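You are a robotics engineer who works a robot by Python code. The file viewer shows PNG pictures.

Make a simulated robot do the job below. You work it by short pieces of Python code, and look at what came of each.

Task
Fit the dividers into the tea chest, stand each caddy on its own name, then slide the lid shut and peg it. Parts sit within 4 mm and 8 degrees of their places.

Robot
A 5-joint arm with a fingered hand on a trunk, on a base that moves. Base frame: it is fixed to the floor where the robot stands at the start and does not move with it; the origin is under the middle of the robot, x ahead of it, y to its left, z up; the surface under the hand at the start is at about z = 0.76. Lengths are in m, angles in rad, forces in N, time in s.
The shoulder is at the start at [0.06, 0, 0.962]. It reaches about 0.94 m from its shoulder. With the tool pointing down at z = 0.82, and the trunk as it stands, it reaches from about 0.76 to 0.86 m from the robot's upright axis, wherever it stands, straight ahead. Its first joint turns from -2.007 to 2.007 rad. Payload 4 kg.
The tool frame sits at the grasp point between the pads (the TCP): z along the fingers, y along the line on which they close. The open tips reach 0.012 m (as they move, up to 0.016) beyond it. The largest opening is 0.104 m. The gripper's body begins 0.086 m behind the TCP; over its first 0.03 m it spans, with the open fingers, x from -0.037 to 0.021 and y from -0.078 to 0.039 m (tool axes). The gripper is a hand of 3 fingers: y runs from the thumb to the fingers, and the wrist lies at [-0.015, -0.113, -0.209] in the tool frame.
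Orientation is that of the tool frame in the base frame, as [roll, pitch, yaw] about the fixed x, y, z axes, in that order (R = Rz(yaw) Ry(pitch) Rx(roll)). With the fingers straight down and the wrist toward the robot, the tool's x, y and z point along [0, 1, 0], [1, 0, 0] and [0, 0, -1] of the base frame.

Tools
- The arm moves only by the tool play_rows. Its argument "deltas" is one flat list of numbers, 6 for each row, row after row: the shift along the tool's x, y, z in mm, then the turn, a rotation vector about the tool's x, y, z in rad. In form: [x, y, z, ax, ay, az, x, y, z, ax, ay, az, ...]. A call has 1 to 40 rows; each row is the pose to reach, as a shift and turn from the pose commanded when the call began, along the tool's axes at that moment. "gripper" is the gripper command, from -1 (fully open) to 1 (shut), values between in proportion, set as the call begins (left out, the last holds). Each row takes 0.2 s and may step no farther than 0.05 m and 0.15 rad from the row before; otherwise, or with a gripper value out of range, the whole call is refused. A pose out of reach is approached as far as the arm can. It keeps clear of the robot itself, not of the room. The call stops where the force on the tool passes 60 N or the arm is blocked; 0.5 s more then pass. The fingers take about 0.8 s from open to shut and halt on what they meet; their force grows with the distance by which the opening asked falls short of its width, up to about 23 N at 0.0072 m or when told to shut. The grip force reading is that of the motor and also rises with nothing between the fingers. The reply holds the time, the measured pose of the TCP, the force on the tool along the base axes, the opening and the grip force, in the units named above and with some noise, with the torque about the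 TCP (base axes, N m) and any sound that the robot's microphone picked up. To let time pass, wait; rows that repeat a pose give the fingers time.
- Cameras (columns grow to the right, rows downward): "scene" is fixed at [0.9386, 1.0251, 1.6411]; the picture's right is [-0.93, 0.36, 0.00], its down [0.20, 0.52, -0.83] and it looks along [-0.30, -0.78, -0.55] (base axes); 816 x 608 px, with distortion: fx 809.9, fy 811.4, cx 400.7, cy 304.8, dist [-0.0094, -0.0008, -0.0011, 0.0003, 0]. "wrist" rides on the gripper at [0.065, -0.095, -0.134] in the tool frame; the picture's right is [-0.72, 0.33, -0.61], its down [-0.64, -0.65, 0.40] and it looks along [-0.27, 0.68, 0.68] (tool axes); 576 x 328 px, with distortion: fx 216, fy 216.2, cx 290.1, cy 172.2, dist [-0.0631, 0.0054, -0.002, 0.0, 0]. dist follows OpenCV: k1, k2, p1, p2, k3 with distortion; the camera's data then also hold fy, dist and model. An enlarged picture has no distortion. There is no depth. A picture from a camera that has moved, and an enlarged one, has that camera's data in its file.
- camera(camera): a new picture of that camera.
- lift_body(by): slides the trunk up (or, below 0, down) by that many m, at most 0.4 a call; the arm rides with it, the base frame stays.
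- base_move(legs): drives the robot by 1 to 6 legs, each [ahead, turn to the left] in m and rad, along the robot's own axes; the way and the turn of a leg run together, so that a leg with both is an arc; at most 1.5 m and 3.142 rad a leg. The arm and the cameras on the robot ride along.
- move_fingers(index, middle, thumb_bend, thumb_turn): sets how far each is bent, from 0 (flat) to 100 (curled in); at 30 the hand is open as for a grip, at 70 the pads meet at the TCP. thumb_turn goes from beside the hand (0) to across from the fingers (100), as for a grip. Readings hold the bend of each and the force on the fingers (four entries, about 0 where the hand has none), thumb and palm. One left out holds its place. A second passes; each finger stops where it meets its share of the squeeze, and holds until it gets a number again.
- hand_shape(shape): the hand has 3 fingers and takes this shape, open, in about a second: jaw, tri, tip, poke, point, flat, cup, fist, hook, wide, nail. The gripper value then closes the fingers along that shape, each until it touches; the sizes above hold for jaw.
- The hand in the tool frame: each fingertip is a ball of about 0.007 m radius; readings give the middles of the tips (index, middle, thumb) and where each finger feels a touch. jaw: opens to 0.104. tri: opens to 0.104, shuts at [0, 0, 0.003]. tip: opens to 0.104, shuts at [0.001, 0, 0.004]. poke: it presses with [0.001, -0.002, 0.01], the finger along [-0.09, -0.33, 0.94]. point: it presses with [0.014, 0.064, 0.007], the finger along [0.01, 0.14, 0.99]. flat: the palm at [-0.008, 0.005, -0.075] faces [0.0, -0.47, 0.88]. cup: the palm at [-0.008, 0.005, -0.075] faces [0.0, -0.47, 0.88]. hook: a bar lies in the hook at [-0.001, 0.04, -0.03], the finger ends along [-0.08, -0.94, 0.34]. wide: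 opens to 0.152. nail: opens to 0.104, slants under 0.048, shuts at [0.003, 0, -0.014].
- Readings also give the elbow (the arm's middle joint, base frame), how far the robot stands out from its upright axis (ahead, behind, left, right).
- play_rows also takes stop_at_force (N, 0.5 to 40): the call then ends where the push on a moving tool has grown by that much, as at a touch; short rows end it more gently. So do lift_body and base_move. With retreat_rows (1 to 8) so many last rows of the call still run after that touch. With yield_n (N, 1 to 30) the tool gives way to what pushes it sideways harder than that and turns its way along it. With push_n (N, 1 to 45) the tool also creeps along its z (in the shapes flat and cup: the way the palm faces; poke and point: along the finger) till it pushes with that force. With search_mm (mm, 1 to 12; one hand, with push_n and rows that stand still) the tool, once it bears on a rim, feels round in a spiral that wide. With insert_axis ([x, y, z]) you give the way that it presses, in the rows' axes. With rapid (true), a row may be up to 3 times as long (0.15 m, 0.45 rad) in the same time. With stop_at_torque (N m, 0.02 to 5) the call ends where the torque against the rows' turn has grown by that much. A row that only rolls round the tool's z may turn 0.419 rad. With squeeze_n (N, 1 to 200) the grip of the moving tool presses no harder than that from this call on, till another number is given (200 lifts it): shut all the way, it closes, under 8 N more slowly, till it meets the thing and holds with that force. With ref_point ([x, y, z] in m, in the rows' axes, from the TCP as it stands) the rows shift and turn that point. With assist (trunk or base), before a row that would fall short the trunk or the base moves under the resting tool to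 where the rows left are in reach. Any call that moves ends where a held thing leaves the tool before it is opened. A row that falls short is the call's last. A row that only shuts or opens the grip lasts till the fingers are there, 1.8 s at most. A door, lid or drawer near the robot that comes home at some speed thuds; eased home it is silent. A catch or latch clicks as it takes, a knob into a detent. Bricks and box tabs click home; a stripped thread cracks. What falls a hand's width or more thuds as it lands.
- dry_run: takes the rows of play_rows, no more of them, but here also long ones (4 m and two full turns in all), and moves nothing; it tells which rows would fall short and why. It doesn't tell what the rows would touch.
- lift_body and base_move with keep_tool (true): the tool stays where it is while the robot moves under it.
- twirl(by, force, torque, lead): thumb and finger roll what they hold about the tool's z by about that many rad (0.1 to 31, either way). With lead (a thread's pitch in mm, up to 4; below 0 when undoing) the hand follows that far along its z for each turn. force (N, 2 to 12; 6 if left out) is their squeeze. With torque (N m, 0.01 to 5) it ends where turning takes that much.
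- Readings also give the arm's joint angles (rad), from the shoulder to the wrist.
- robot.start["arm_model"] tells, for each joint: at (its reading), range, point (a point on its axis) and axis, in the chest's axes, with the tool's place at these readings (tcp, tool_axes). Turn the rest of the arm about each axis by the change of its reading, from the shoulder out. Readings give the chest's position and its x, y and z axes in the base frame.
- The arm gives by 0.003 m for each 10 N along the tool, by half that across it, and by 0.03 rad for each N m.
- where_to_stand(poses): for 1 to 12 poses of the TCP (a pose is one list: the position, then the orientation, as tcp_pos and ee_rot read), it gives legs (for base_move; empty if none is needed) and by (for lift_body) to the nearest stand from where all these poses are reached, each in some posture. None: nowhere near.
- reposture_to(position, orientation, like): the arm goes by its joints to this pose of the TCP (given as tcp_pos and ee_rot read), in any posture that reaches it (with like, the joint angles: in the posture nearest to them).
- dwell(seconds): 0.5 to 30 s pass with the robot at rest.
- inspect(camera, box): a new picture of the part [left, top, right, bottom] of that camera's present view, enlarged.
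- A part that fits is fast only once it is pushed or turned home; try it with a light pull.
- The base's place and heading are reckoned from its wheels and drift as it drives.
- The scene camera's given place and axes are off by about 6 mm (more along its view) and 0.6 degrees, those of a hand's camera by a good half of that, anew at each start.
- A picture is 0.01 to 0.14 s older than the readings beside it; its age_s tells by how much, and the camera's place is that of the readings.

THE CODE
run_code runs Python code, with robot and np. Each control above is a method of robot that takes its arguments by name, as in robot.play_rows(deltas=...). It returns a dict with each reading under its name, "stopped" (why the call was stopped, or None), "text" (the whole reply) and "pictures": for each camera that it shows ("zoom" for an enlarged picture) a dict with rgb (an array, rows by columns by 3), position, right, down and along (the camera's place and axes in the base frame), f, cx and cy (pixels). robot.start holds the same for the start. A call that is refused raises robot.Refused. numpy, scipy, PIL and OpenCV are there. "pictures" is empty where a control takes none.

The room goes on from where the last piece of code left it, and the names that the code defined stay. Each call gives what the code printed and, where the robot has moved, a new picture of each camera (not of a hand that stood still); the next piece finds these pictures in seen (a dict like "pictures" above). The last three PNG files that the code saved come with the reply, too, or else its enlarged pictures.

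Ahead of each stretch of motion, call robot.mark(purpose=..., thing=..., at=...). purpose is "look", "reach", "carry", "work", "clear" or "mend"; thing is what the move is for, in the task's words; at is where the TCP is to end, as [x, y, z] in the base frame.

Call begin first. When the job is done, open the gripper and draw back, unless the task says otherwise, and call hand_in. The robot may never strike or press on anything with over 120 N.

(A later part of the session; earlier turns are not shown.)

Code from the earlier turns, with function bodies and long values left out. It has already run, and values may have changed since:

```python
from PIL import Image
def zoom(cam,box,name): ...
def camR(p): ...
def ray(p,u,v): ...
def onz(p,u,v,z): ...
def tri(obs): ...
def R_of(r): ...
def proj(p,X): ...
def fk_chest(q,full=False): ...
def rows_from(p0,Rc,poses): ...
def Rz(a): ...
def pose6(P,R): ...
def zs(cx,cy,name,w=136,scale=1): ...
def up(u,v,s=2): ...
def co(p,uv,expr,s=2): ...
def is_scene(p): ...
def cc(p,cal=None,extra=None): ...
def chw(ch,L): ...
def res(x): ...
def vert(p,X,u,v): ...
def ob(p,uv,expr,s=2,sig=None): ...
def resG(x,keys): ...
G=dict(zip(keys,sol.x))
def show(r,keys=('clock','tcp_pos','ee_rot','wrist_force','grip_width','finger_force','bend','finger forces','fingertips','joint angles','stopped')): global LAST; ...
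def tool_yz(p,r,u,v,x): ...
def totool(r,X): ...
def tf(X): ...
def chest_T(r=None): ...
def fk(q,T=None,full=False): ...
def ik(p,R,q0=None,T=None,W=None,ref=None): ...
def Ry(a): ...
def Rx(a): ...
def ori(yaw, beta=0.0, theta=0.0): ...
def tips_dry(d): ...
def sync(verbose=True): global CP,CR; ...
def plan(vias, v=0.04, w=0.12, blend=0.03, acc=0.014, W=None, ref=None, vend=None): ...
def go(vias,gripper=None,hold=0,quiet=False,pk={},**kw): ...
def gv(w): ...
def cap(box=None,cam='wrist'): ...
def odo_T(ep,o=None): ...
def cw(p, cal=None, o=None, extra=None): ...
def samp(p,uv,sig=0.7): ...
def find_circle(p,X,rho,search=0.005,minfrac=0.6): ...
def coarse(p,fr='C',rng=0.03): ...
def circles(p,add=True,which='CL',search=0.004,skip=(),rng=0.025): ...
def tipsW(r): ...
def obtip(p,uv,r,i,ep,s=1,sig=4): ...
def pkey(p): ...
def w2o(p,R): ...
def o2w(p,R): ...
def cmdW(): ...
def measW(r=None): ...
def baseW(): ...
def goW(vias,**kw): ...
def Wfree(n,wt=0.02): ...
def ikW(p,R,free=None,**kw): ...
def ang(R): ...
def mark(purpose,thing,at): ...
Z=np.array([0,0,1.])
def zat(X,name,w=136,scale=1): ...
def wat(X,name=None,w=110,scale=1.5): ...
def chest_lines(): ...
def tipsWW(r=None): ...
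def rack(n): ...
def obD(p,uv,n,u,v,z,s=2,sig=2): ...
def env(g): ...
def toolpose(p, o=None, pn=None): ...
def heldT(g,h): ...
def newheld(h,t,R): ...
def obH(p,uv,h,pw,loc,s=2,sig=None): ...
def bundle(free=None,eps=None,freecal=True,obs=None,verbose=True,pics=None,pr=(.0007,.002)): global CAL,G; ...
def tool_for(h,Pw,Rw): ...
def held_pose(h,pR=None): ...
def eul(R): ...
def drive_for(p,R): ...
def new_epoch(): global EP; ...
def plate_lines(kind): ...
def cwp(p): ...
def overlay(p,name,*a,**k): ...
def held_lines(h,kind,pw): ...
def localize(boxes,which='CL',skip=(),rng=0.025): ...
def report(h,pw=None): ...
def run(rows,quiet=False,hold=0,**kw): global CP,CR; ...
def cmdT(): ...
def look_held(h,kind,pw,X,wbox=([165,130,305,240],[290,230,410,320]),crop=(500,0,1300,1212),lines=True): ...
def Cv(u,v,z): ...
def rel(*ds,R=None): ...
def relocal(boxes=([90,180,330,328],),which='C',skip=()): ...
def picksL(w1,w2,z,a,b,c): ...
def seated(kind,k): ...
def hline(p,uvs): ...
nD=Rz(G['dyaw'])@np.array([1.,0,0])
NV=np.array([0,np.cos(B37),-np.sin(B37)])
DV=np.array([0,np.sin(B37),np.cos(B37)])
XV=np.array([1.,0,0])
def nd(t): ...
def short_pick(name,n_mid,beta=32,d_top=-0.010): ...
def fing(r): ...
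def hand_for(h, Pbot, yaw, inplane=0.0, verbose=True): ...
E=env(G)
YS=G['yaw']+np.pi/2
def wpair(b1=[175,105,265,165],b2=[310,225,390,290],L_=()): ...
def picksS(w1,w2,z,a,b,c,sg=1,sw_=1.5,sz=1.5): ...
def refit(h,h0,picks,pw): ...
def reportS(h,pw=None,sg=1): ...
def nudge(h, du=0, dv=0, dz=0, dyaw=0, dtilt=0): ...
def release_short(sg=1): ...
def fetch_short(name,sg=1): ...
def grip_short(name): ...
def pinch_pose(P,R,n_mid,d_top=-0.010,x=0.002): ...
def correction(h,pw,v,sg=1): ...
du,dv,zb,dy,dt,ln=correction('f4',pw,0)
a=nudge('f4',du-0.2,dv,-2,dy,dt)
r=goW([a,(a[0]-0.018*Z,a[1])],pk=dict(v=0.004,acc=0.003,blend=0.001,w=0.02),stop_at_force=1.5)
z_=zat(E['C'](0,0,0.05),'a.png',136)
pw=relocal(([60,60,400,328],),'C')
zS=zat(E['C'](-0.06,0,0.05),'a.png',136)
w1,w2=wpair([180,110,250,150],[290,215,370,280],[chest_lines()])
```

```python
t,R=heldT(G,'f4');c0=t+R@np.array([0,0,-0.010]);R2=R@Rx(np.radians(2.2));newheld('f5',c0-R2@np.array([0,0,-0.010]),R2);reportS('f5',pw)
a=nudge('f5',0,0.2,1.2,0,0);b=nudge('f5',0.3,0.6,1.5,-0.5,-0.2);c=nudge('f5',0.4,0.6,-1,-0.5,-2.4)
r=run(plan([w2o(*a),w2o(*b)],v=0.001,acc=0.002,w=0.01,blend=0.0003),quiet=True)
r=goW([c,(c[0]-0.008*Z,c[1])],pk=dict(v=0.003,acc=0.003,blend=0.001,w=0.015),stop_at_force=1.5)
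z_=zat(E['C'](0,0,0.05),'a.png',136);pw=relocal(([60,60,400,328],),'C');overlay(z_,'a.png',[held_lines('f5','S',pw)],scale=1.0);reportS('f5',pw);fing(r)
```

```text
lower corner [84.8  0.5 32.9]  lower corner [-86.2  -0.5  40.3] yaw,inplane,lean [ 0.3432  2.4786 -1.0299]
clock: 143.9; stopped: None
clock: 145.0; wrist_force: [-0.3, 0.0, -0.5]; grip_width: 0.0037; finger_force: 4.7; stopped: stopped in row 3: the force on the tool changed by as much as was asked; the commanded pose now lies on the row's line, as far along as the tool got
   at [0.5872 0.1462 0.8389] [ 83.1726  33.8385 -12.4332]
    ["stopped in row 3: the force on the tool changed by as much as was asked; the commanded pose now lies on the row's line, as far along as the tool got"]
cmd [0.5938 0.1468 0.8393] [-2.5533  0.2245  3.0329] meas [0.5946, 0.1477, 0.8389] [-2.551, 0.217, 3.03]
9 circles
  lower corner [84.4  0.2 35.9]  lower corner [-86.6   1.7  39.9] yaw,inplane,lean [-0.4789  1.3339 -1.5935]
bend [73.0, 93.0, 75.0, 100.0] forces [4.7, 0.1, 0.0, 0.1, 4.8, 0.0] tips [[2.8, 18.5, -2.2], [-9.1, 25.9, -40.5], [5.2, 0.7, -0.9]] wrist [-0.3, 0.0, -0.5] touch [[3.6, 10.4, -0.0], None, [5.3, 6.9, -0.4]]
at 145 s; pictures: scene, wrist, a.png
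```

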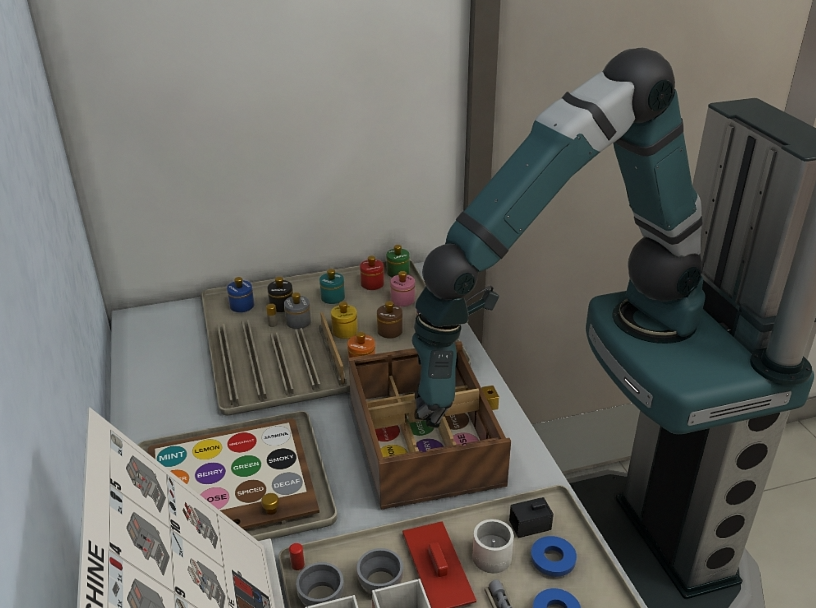

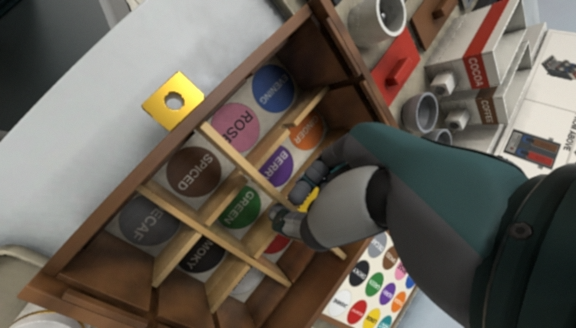

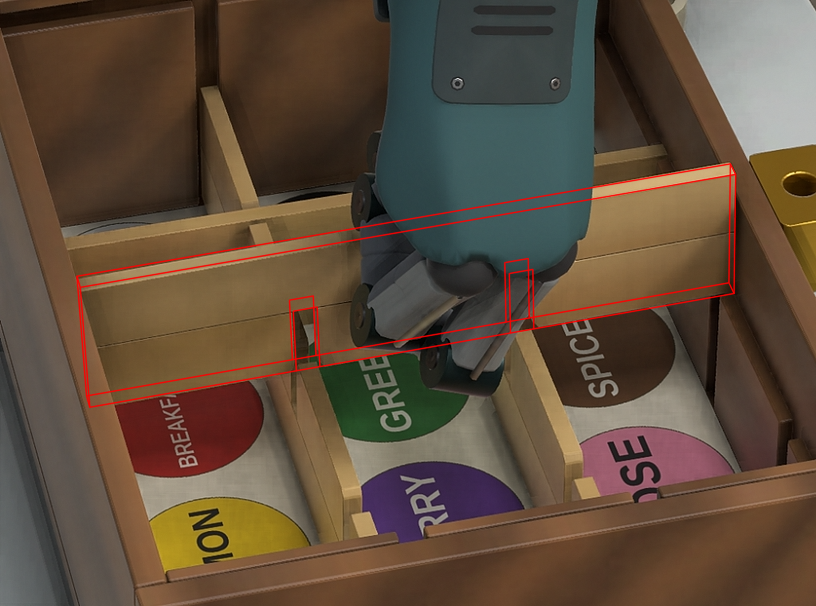

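```python
w1=cap([180,110,250,150]);Image.fromarray(w1['rgb']).resize((864,489),Image.BICUBIC).save('b.png')
zS=zat(E['C'](-0.06,0,0.05),'a.png',136);Image.fromarray(zS['rgb'][230:400,420:590]).resize((680,680),Image.BICUBIC).save('a.png')
```

```text
at 145 s; pictures: b.png, a.png
```

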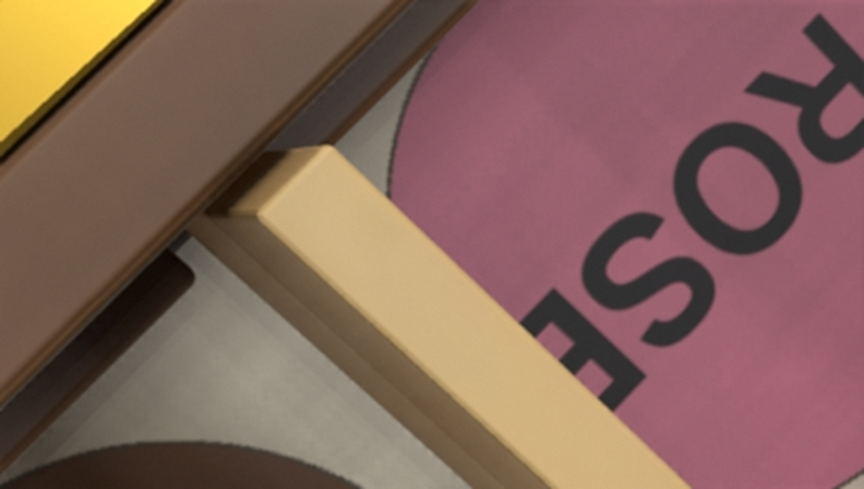

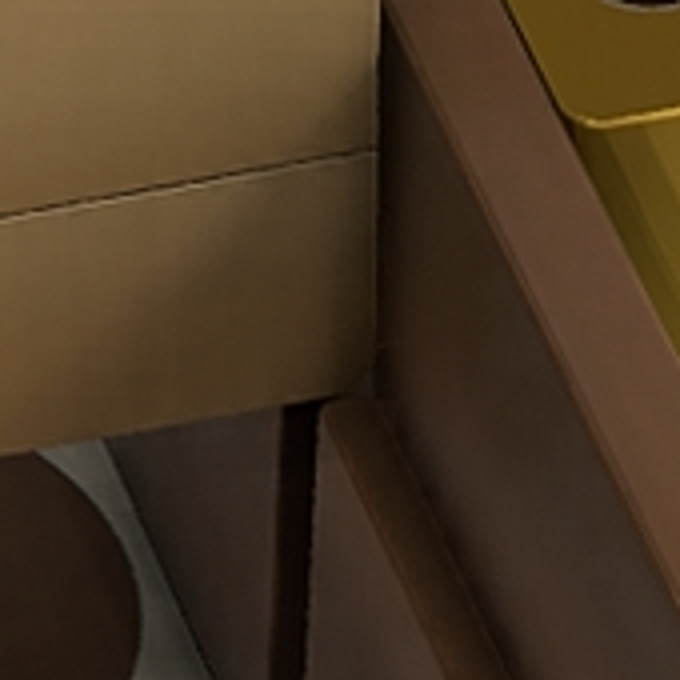

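```python
import inspect as _i
pw=cap();reportS('f5',pw,1)
print(correction('f5',pw,0,1))
w1,w2=wpair(L_=[held_lines('f5','S',pw)])
z=zat(env(G)['C'](0,0,0.05),'a.png',w=136,scale=1)
overlay(z,'a.png',[held_lines('f5','S',pw)],scale=1.5)
Image.fromarray(pw['rgb']).resize((1152,656),Image.BICUBIC).save('c.png')
```

```text
lower corner [84.4  0.2 35.9]  lower corner [-86.6   1.7  39.9] yaw,inplane,lean [-0.4789  1.3339 -1.5935]
(np.float64(1.1171690760702213), np.float64(-0.9397849962376581), np.float64(37.927531771163146), np.float64(0.47893668385045407), np.float64(-1.3339102265585396), np.float64(-1.5935221011045557))
at 145 s; pictures: b.png, a.png, c.png
```

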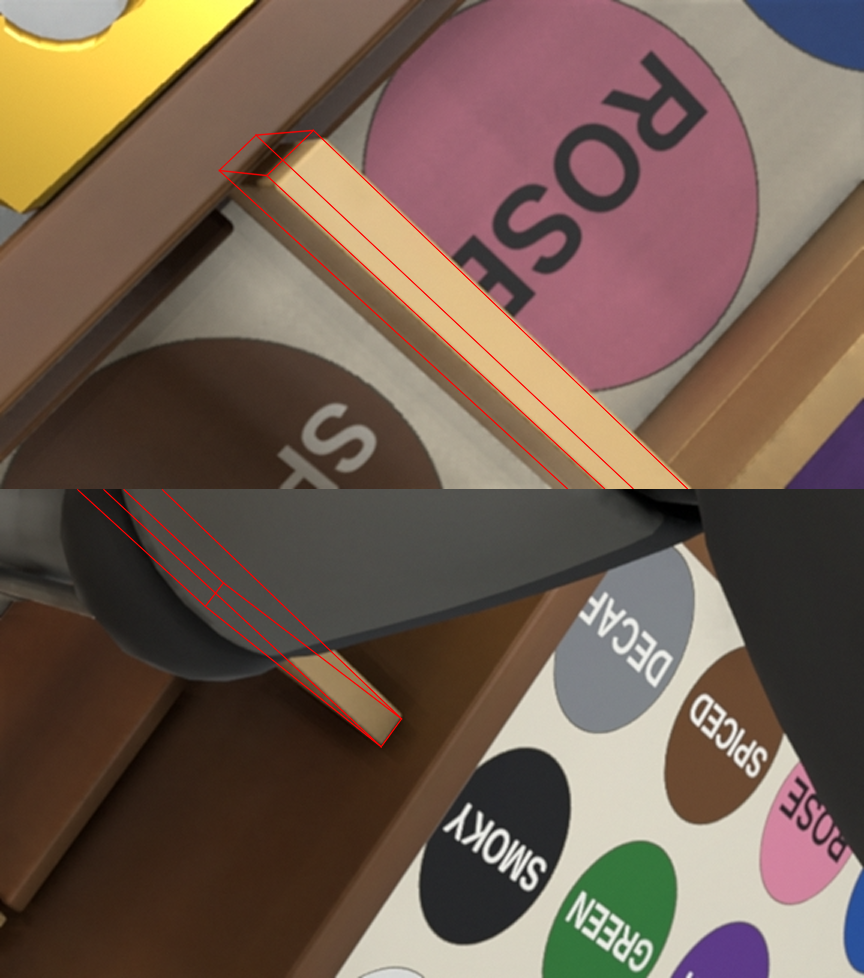

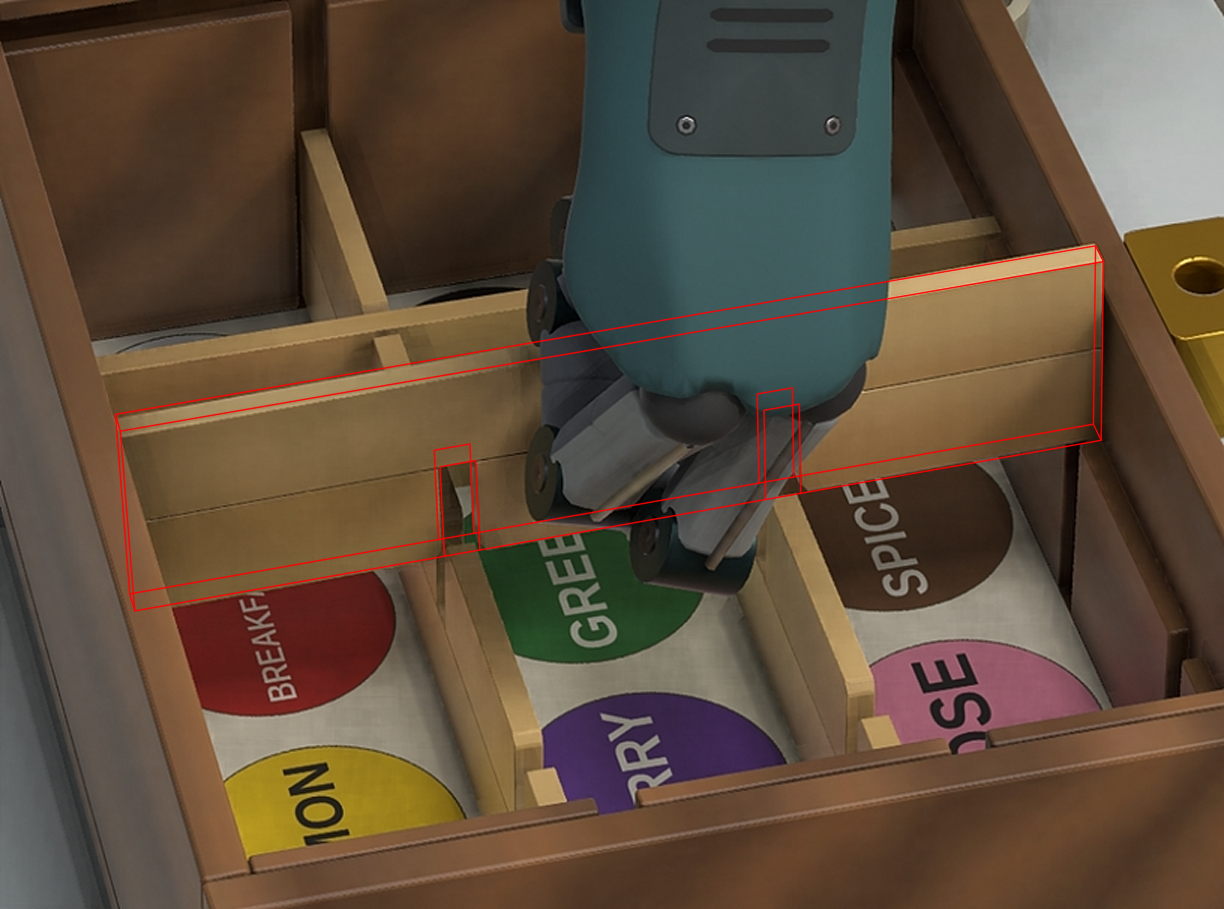

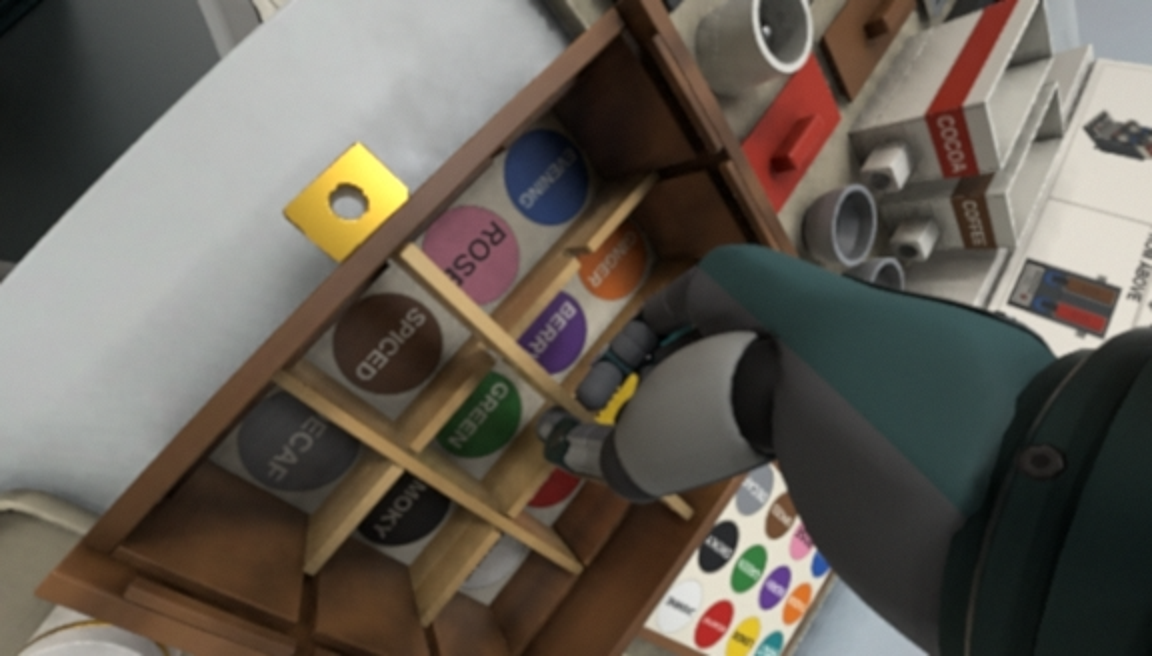

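```python
h='f5'
v1=nudge(h,du=0.8,dv=-0.6,dz=1.0,dyaw=0.35,dtilt=0)
v2=nudge(h,du=0.9,dv=-0.6,dz=-3.0,dyaw=0.35,dtilt=-1.2)
v3=nudge(h,du=0.9,dv=-0.6,dz=-14.0,dyaw=0.35,dtilt=-1.2)
mark('carry','short divider',nudge(h,du=0.9,dv=-0.6,dz=-38.0,dyaw=0.35,dtilt=-1.2)[0])
r=goW([v1,v2,v3],pk=dict(v=0.004,acc=0.002,blend=0.0005),stop_at_force=2.5);fing(r)
pw=cap();reportS('f5',pw,1)
w1,w2=wpair(L_=[held_lines('f5','S',pw)])
z=zat(env(G)['C'](0,0,0.05),'a.png',w=136,scale=1)
overlay(z,'a.png',[held_lines('f5','S',pw)],scale=1.5)
```

```text
clock: 146.7; wrist_force: [0.0, 0.6, -0.3]; grip_width: 0.0037; finger_force: 4.9; stopped: None
   at [0.5876 0.1447 0.8253] [ 83.5164  33.6093 -13.8083]
bend [73.0, 93.0, 75.0, 100.0] forces [4.9, 0.1, 0.1, 0.0, 4.8, 0.0] tips [[2.8, 18.5, -2.2], [-9.1, 25.9, -40.5], [5.2, 0.7, -0.9]] wrist [0.0, 0.6, -0.3] touch [[5.1, 11.8, 0.1], None, [5.0, 6.3, -0.2]]
  lower corner [87.2 -1.8 24.8]  lower corner [-83.9  -0.8  24.7] yaw,inplane,lean [-0.326  -0.0387 -1.7122]
at 147 s; pictures: scene, wrist, b.png, a.png
```

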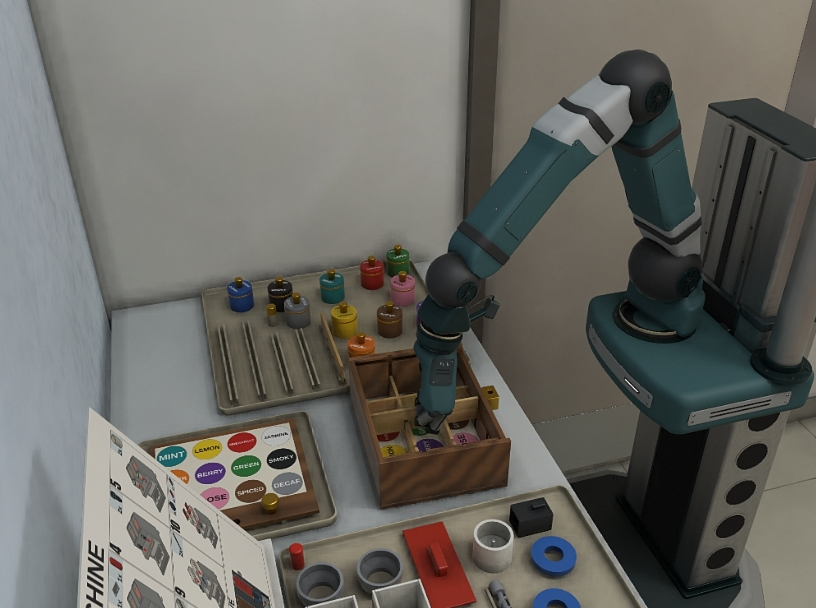

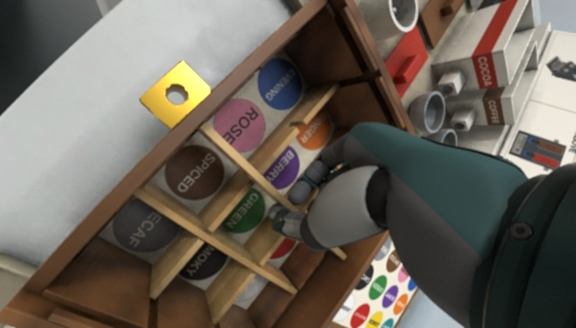

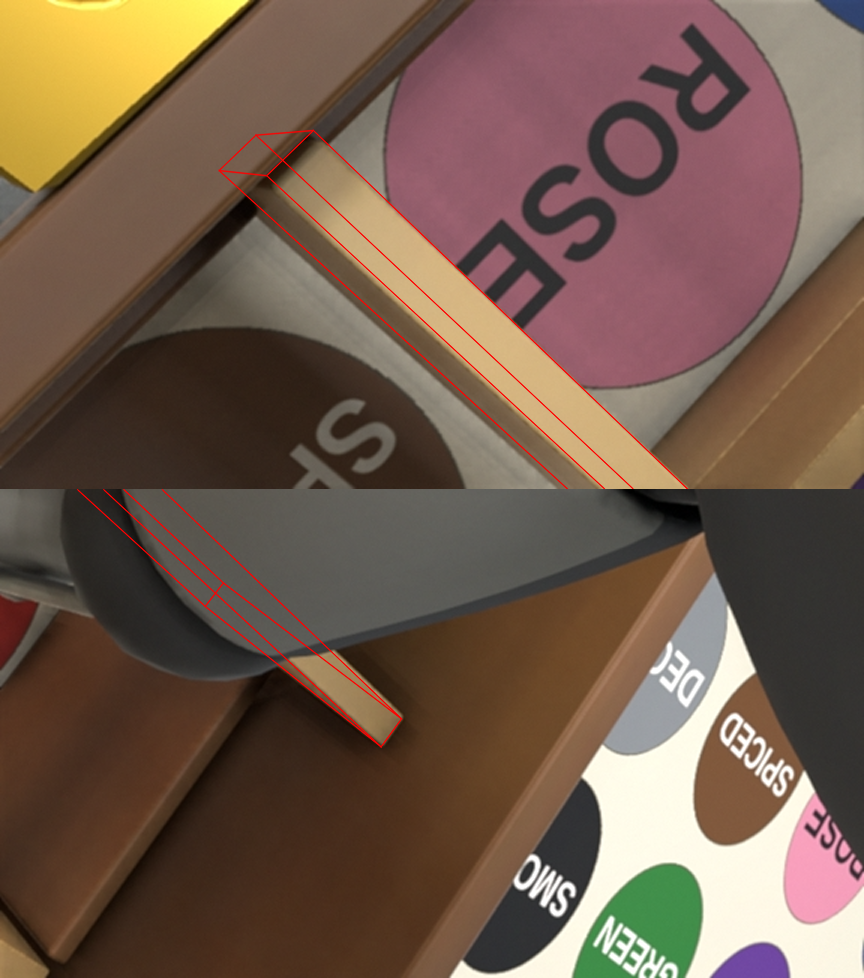

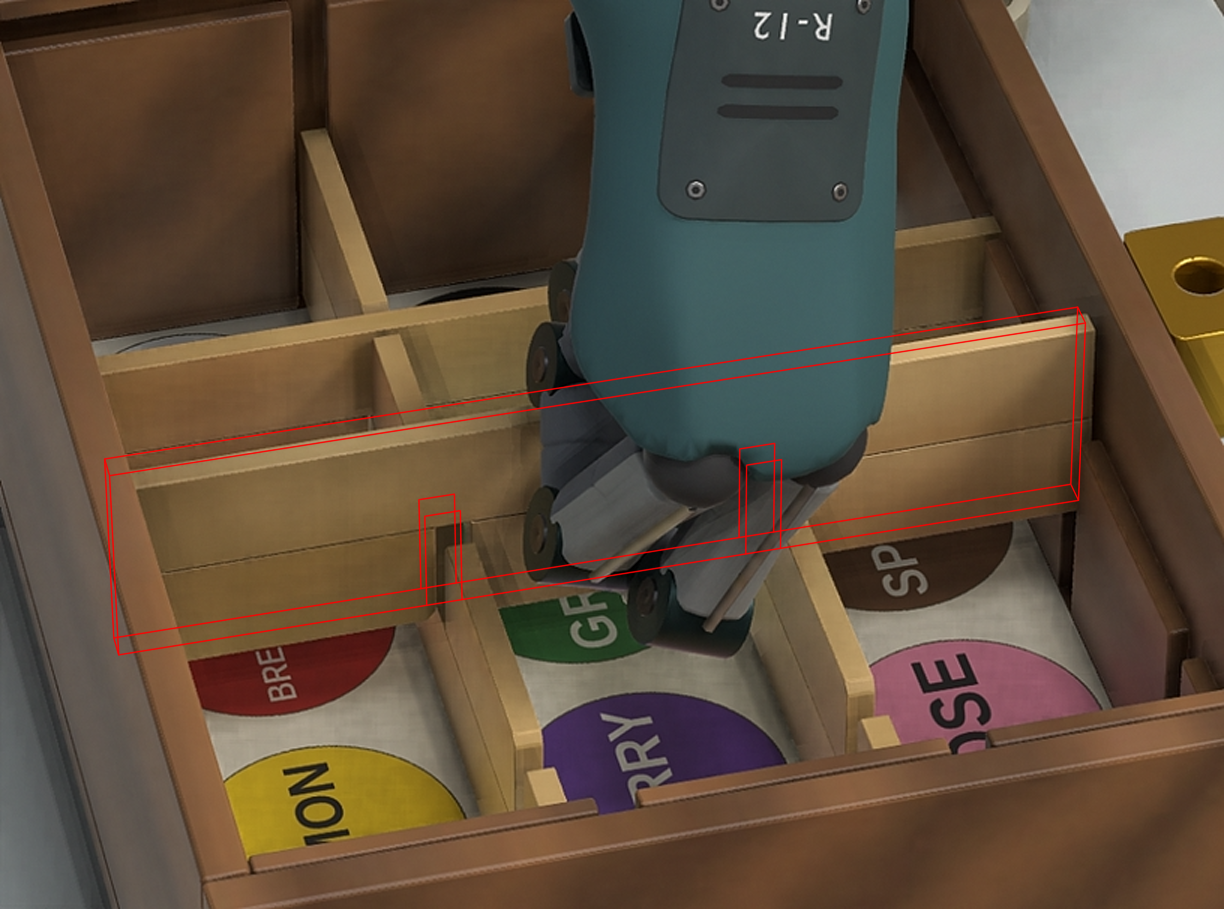

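```python
v1=nudge(h,dz=-24.0,dv=0.2)
r=goW([v1],pk=dict(v=0.005,acc=0.003),stop_at_force=2.5);fing(r)
pw=cap();reportS('f5',pw,1)
z=zat(env(G)['C'](0,0,0.04),'a.png',w=136,scale=1)
overlay(z,'a.png',[seated('S',0)],scale=1.5)
```

```text
clock: 148.4; wrist_force: [-0.1, -0.8, 1.5]; grip_width: 0.0037; finger_force: 4.5; stopped: None
   at [0.5861 0.1452 0.8011] [ 83.5164  33.6093 -13.8083]
bend [73.0, 93.0, 75.0, 100.0] forces [5.0, 0.0, 0.1, 0.0, 4.9, 0.1] tips [[2.8, 19.5, -2.3], [-9.1, 25.9, -40.5], [5.4, 1.0, -1.4]] wrist [-0.1, -0.8, 1.5] touch [[4.0, 10.8, -0.1], None, [5.2, 6.3, -0.2]]
  lower corner [86.7 -1.4  1.2]  lower corner [-84.4  -0.6   1.4] yaw,inplane,lean [-0.2704  0.0595 -1.653 ]
at 148 s; pictures: scene, wrist, a.png
```

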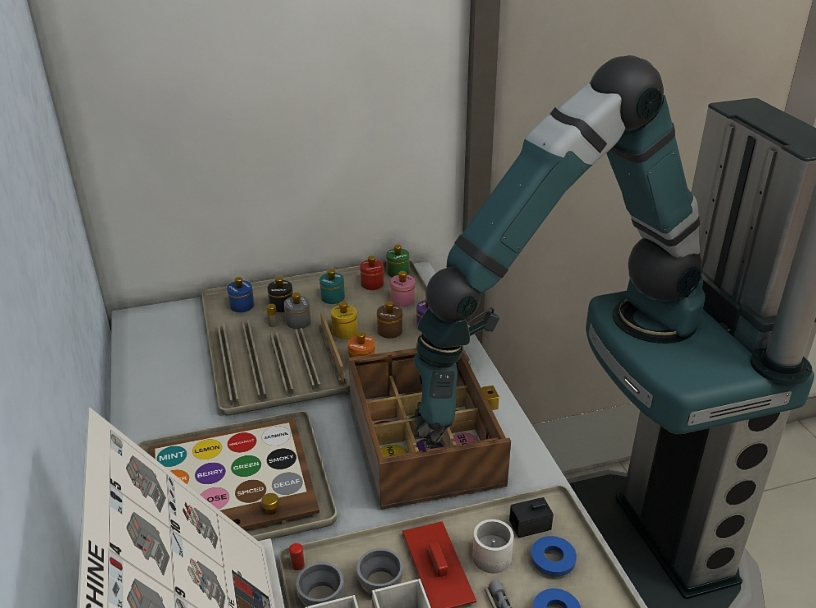

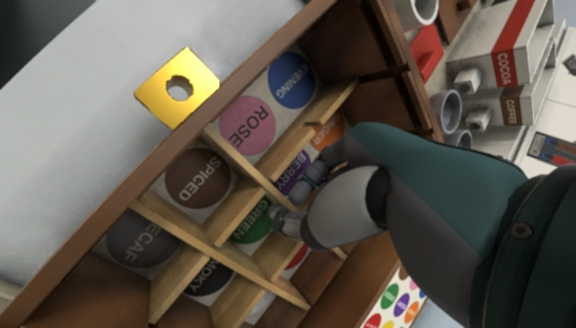

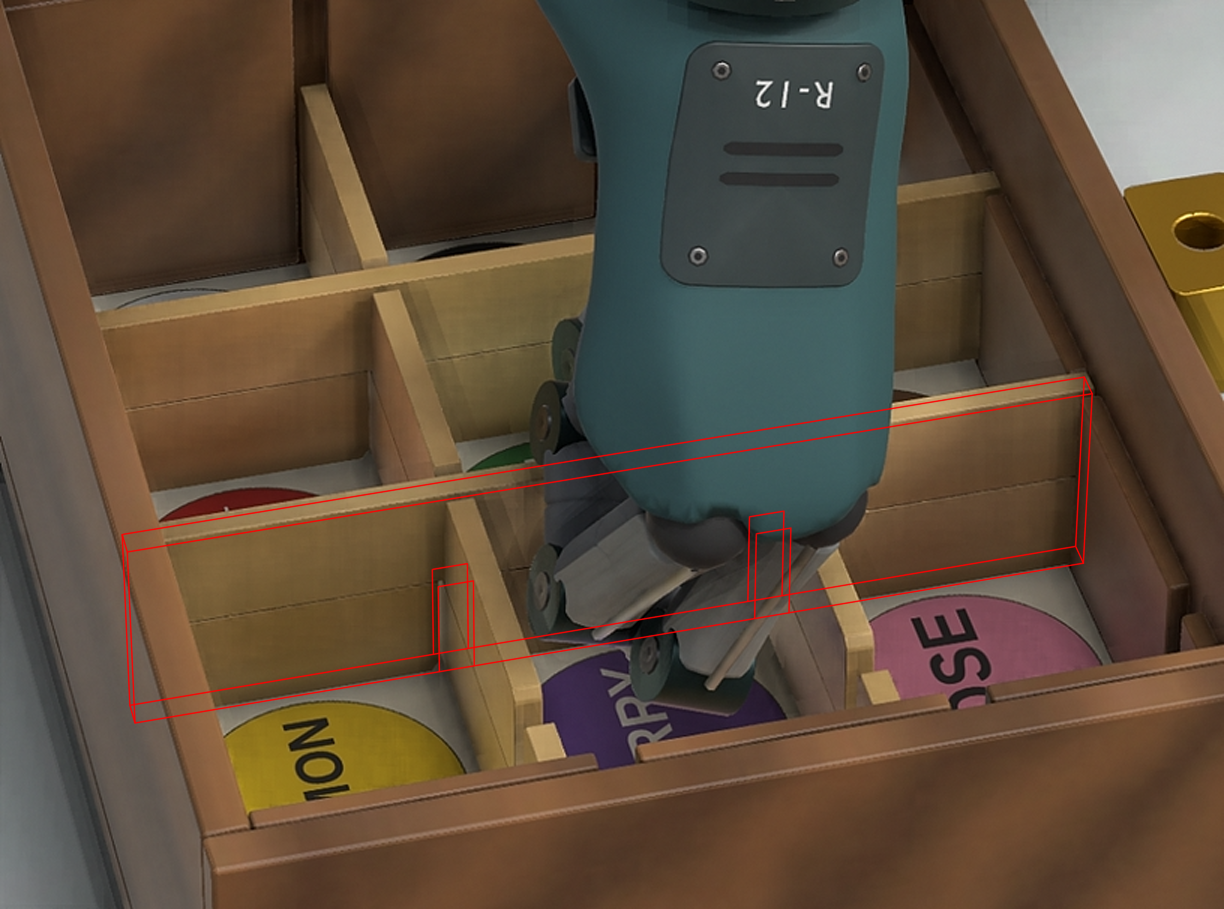

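```python
print(np.degrees(G['dyaw']),G['S3x'],G['S3y'],LAST['joint angles'])
p1,R1=short_pick('S3',0.0035);print(p1,ang(R1),ikW(p1,R1)[0])
E=env(G)
for sg in (1,-1):
    hand_for('f5',E['C'](0,G['p'],0.045),G['yaw']+sg*np.pi/2)
print(NV,DV,XV,nD,YS)
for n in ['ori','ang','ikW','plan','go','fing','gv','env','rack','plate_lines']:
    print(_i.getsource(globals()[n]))
print({k:round(v,4) for k,v in G.items()})
```

```text
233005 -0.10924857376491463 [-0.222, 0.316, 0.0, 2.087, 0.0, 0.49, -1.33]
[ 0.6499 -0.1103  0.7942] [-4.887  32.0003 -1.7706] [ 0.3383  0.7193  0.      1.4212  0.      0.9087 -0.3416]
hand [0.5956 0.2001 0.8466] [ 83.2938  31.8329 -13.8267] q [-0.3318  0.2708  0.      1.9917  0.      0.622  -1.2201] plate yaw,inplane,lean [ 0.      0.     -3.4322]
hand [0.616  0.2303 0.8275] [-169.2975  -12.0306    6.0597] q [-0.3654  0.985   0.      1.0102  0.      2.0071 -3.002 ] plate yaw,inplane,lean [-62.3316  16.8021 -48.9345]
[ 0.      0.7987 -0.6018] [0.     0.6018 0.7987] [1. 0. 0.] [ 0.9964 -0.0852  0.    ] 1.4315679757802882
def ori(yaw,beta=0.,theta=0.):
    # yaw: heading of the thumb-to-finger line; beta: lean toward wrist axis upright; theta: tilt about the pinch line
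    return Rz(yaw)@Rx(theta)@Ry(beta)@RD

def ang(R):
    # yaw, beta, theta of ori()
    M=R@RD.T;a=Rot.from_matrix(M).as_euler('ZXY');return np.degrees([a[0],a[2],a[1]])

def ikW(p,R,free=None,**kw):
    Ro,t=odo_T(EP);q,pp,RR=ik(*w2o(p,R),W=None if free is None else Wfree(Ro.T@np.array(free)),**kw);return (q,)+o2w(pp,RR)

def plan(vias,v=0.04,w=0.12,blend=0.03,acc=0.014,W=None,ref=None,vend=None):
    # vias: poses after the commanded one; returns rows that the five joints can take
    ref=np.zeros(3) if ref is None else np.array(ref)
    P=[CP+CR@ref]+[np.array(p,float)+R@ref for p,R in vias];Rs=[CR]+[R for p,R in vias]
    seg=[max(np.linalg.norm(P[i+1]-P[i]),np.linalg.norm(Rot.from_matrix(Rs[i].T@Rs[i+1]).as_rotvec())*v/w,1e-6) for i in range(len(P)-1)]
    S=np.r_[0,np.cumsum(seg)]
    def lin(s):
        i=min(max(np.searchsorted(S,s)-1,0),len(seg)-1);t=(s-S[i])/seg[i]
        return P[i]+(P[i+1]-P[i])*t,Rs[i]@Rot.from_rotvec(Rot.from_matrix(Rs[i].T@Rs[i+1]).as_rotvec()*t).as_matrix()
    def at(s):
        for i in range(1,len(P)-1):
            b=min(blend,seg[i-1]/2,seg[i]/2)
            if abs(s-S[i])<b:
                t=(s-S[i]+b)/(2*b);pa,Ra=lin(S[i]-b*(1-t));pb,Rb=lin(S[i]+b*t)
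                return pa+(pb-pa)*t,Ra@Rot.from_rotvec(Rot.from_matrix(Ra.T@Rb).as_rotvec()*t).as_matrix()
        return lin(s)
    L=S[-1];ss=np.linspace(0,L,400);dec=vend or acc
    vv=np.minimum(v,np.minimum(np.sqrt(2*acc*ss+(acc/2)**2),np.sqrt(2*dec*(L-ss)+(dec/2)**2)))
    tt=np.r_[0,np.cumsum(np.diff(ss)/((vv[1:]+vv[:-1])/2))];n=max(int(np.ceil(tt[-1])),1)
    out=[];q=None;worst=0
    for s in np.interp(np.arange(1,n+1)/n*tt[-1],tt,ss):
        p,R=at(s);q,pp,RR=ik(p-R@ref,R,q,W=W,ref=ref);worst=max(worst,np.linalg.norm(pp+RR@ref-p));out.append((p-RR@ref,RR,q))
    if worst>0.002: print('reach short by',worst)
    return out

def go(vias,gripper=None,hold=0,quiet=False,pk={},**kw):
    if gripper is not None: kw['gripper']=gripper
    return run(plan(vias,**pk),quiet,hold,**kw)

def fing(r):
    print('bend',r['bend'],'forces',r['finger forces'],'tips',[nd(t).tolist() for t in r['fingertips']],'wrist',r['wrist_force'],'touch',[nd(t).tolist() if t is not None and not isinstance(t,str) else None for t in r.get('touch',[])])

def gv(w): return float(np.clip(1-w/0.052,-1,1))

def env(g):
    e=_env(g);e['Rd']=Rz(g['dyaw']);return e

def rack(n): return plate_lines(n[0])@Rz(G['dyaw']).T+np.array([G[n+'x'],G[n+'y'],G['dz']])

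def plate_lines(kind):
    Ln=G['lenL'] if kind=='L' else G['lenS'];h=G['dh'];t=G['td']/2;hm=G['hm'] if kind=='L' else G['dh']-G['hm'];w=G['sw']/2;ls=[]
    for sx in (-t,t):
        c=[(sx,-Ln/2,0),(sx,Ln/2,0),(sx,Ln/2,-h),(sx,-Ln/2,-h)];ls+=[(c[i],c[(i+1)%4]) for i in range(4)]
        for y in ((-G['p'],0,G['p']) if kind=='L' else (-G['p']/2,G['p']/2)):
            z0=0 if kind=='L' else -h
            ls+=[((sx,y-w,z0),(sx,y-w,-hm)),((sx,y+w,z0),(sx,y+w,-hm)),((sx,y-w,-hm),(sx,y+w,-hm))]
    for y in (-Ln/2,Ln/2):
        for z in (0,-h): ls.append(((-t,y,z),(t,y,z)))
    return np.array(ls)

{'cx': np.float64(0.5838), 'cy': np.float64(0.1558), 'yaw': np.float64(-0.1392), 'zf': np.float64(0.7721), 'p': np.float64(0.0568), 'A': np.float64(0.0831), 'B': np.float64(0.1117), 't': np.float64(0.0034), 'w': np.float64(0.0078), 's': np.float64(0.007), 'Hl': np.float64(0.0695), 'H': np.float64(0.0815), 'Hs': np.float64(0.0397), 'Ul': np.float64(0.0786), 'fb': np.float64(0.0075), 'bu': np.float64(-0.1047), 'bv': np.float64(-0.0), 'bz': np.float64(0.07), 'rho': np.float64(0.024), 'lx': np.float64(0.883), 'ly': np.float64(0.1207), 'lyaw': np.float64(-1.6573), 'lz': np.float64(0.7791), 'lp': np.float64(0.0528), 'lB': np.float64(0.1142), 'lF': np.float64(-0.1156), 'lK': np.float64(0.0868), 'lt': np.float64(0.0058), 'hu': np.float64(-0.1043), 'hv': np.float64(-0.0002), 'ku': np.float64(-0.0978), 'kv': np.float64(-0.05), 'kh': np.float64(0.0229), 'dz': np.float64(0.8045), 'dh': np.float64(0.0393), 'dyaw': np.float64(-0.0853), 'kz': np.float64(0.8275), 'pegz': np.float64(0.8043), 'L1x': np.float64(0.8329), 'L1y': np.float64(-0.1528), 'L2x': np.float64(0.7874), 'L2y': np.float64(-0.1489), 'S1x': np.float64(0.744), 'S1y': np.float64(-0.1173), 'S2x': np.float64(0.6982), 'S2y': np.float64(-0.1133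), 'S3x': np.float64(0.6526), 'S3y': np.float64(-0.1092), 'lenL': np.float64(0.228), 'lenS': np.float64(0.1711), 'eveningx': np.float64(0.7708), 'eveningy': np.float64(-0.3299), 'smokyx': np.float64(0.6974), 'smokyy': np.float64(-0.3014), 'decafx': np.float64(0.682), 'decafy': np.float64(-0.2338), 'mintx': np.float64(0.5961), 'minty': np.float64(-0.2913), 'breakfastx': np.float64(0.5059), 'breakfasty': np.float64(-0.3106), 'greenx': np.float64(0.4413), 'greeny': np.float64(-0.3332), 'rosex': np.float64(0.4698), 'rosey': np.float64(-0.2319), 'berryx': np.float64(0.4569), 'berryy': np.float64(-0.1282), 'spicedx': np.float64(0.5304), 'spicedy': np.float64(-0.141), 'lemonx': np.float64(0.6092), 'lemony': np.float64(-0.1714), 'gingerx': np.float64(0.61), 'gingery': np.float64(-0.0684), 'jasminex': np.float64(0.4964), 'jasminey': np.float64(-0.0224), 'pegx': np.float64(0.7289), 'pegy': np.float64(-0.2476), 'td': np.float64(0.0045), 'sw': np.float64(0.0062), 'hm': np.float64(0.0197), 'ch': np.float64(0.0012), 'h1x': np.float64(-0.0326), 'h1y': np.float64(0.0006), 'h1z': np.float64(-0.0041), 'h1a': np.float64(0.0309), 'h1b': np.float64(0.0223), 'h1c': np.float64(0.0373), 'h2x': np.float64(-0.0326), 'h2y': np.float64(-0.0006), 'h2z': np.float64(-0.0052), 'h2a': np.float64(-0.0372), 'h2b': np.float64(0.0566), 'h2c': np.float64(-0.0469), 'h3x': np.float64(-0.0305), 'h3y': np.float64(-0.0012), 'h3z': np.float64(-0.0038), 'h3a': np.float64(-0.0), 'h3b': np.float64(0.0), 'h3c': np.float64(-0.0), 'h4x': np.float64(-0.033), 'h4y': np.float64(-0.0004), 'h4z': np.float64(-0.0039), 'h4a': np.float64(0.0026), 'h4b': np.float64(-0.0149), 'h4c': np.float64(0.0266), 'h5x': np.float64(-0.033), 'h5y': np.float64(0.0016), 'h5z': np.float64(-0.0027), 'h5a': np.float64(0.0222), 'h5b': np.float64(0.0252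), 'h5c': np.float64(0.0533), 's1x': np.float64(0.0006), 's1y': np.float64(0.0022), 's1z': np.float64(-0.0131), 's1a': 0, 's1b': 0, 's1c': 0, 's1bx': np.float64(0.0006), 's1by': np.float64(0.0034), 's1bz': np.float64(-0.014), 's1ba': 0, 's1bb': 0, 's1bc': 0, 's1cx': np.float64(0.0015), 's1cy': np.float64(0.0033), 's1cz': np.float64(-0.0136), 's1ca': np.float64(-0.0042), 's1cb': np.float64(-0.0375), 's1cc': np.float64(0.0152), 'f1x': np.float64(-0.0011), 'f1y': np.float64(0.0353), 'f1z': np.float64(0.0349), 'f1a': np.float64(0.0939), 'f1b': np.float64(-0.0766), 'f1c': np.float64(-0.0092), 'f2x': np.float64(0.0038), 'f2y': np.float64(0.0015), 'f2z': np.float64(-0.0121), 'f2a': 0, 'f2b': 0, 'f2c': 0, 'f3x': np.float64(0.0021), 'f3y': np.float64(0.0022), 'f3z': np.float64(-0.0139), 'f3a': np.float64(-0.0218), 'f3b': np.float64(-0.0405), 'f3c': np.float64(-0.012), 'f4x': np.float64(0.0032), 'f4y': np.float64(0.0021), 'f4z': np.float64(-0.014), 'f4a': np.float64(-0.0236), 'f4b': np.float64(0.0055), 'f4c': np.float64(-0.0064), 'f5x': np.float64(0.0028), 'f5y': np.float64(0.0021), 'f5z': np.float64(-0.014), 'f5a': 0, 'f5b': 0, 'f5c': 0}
at 148 s; pictures: none, as the robot has not moved
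```

```python
release_short()
```

```text
clock: 149.6
bend [73.0, 93.0, 47.0, 100.0] forces [0.5, 0.0, 0.0, 0.0, 0.0, 0.1] tips [[2.7, 18.5, -2.5], [-9.1, 25.9, -40.5], [4.4, -12.8, -7.0]] wrist [-0.5, 0.3, -0.8] touch [[5.0, 12.1, 1.0], None, None]
at 150 s; pictures: scene, wrist
```

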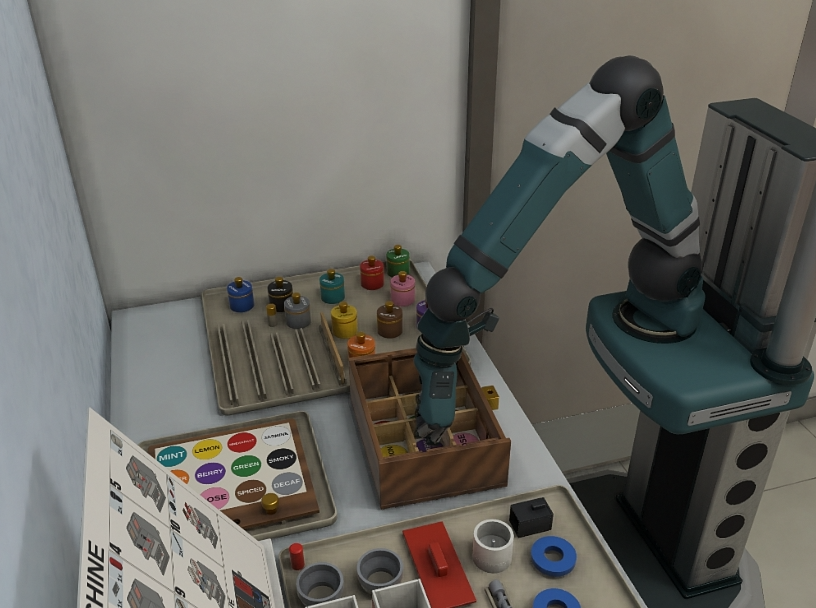

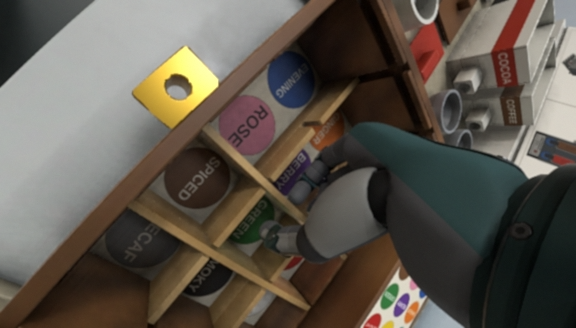

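```python
r=fetch_short('S3')
pw=cap()
w=wat(env(G)['D'](G['S3x'],G['S3y'],0,0),None,w=130)
overlay(w,'b.png',[rack('S3')],scale=1.5)
z=zat(env(G)['D'](G['S3x'],G['S3y'],0,0),'a.png',w=136,scale=1)
overlay(z,'a.png',[rack('S3')],tips=tipsWW(),scale=1.5)
```

```text
clock: 154.4; wrist_force: [0.5, -0.3, -0.1]; grip_width: 0.0171; finger_force: 0.0; stopped: None
   at [ 0.6496 -0.1107  0.7935] [-4.7191 32.1769 -1.8335]
bend [73.0, 93.0, 47.0, 100.0] forces [0.0, 0.1, 0.0, 0.0, 0.0, 0.0] tips [[2.7, 18.5, -2.5], [-9.1, 25.9, -40.5], [1.0, -13.1, -6.9]] wrist [0.5, -0.3, -0.1] touch []
at 154 s; pictures: scene, wrist, b.png, a.png
```

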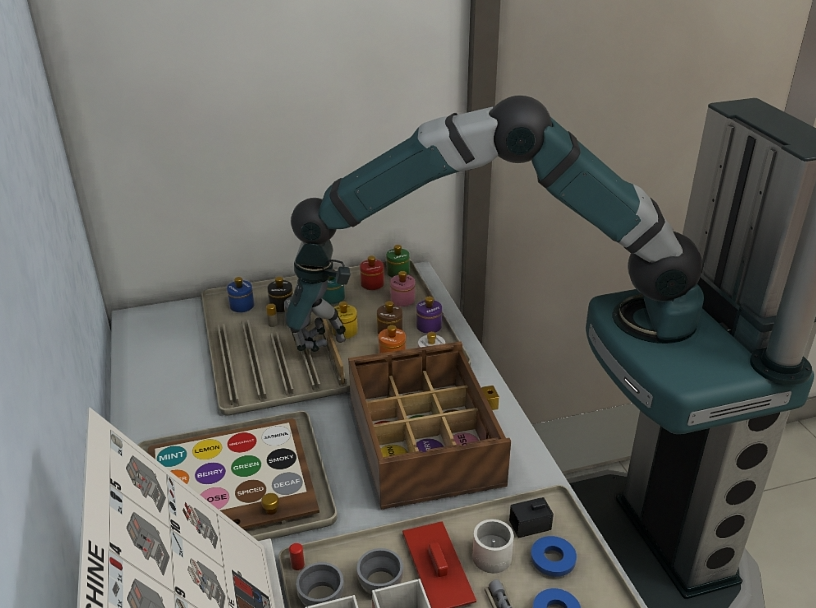

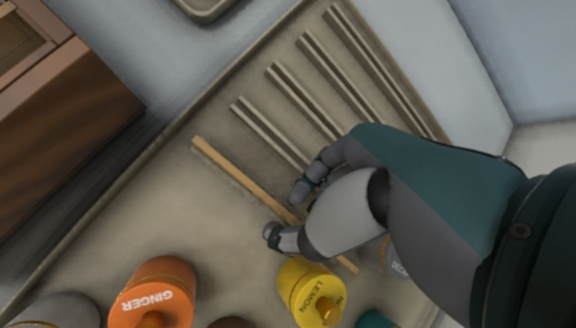

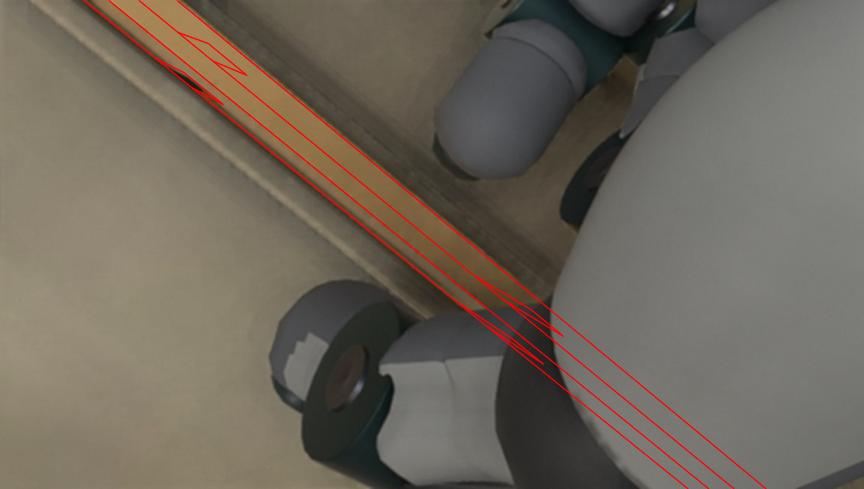

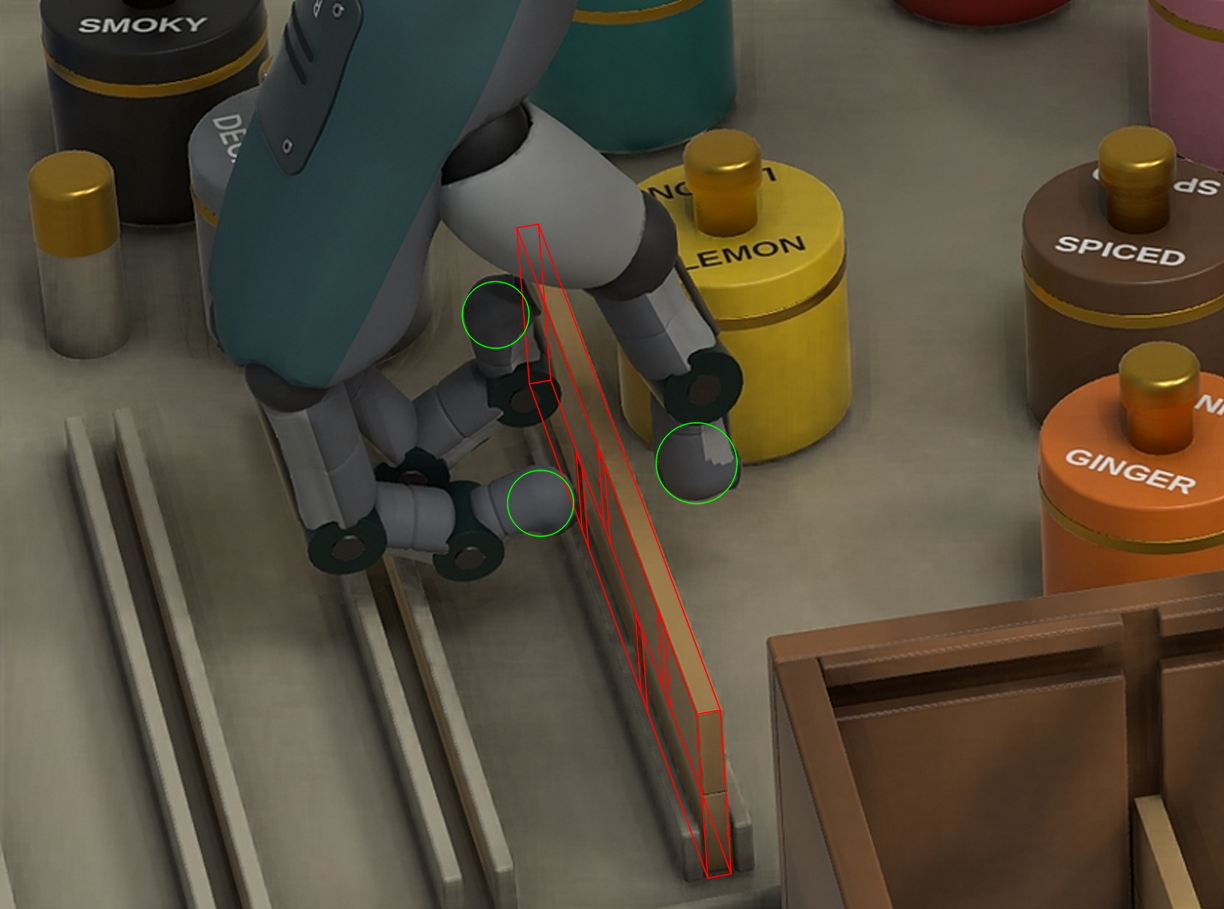

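```python
p2,R2=short_pick('S3',0.0088)
goW([(p2,R2)],pk=dict(acc=0.005),quiet=True)
r=robot.move_fingers(thumb_bend=79,thumb_turn=100);show(r,('clock',));fing(r)
if r['finger forces'][4]<3: r=robot.dwell(seconds=0.5);show(r,('clock',));fing(r)
w=wat(env(G)['D'](G['S3x'],G['S3y'],0,0),None,w=130)
overlay(w,'b.png',[rack('S3')],scale=1.5)
z=zat(env(G)['D'](G['S3x'],G['S3y'],0,0),'a.png',w=136,scale=1)
overlay(z,'a.png',[rack('S3')],tips=tipsWW(),scale=1.5)
```

```text
clock: 155.1; stopped: None
clock: 156.1
bend [73.0, 93.0, 77.0, 100.0] forces [3.4, 0.0, 0.0, 0.0, 4.6, 0.0] tips [[3.3, 19.8, -1.5], [-9.1, 25.9, -40.5], [3.1, 1.5, 0.5]] wrist [-2.0, 0.3, 2.0] touch [[-1.9, 12.3, 0.1], None, [2.6, 7.4, 0.7]]
at 156 s; pictures: scene, wrist, b.png, a.png
```

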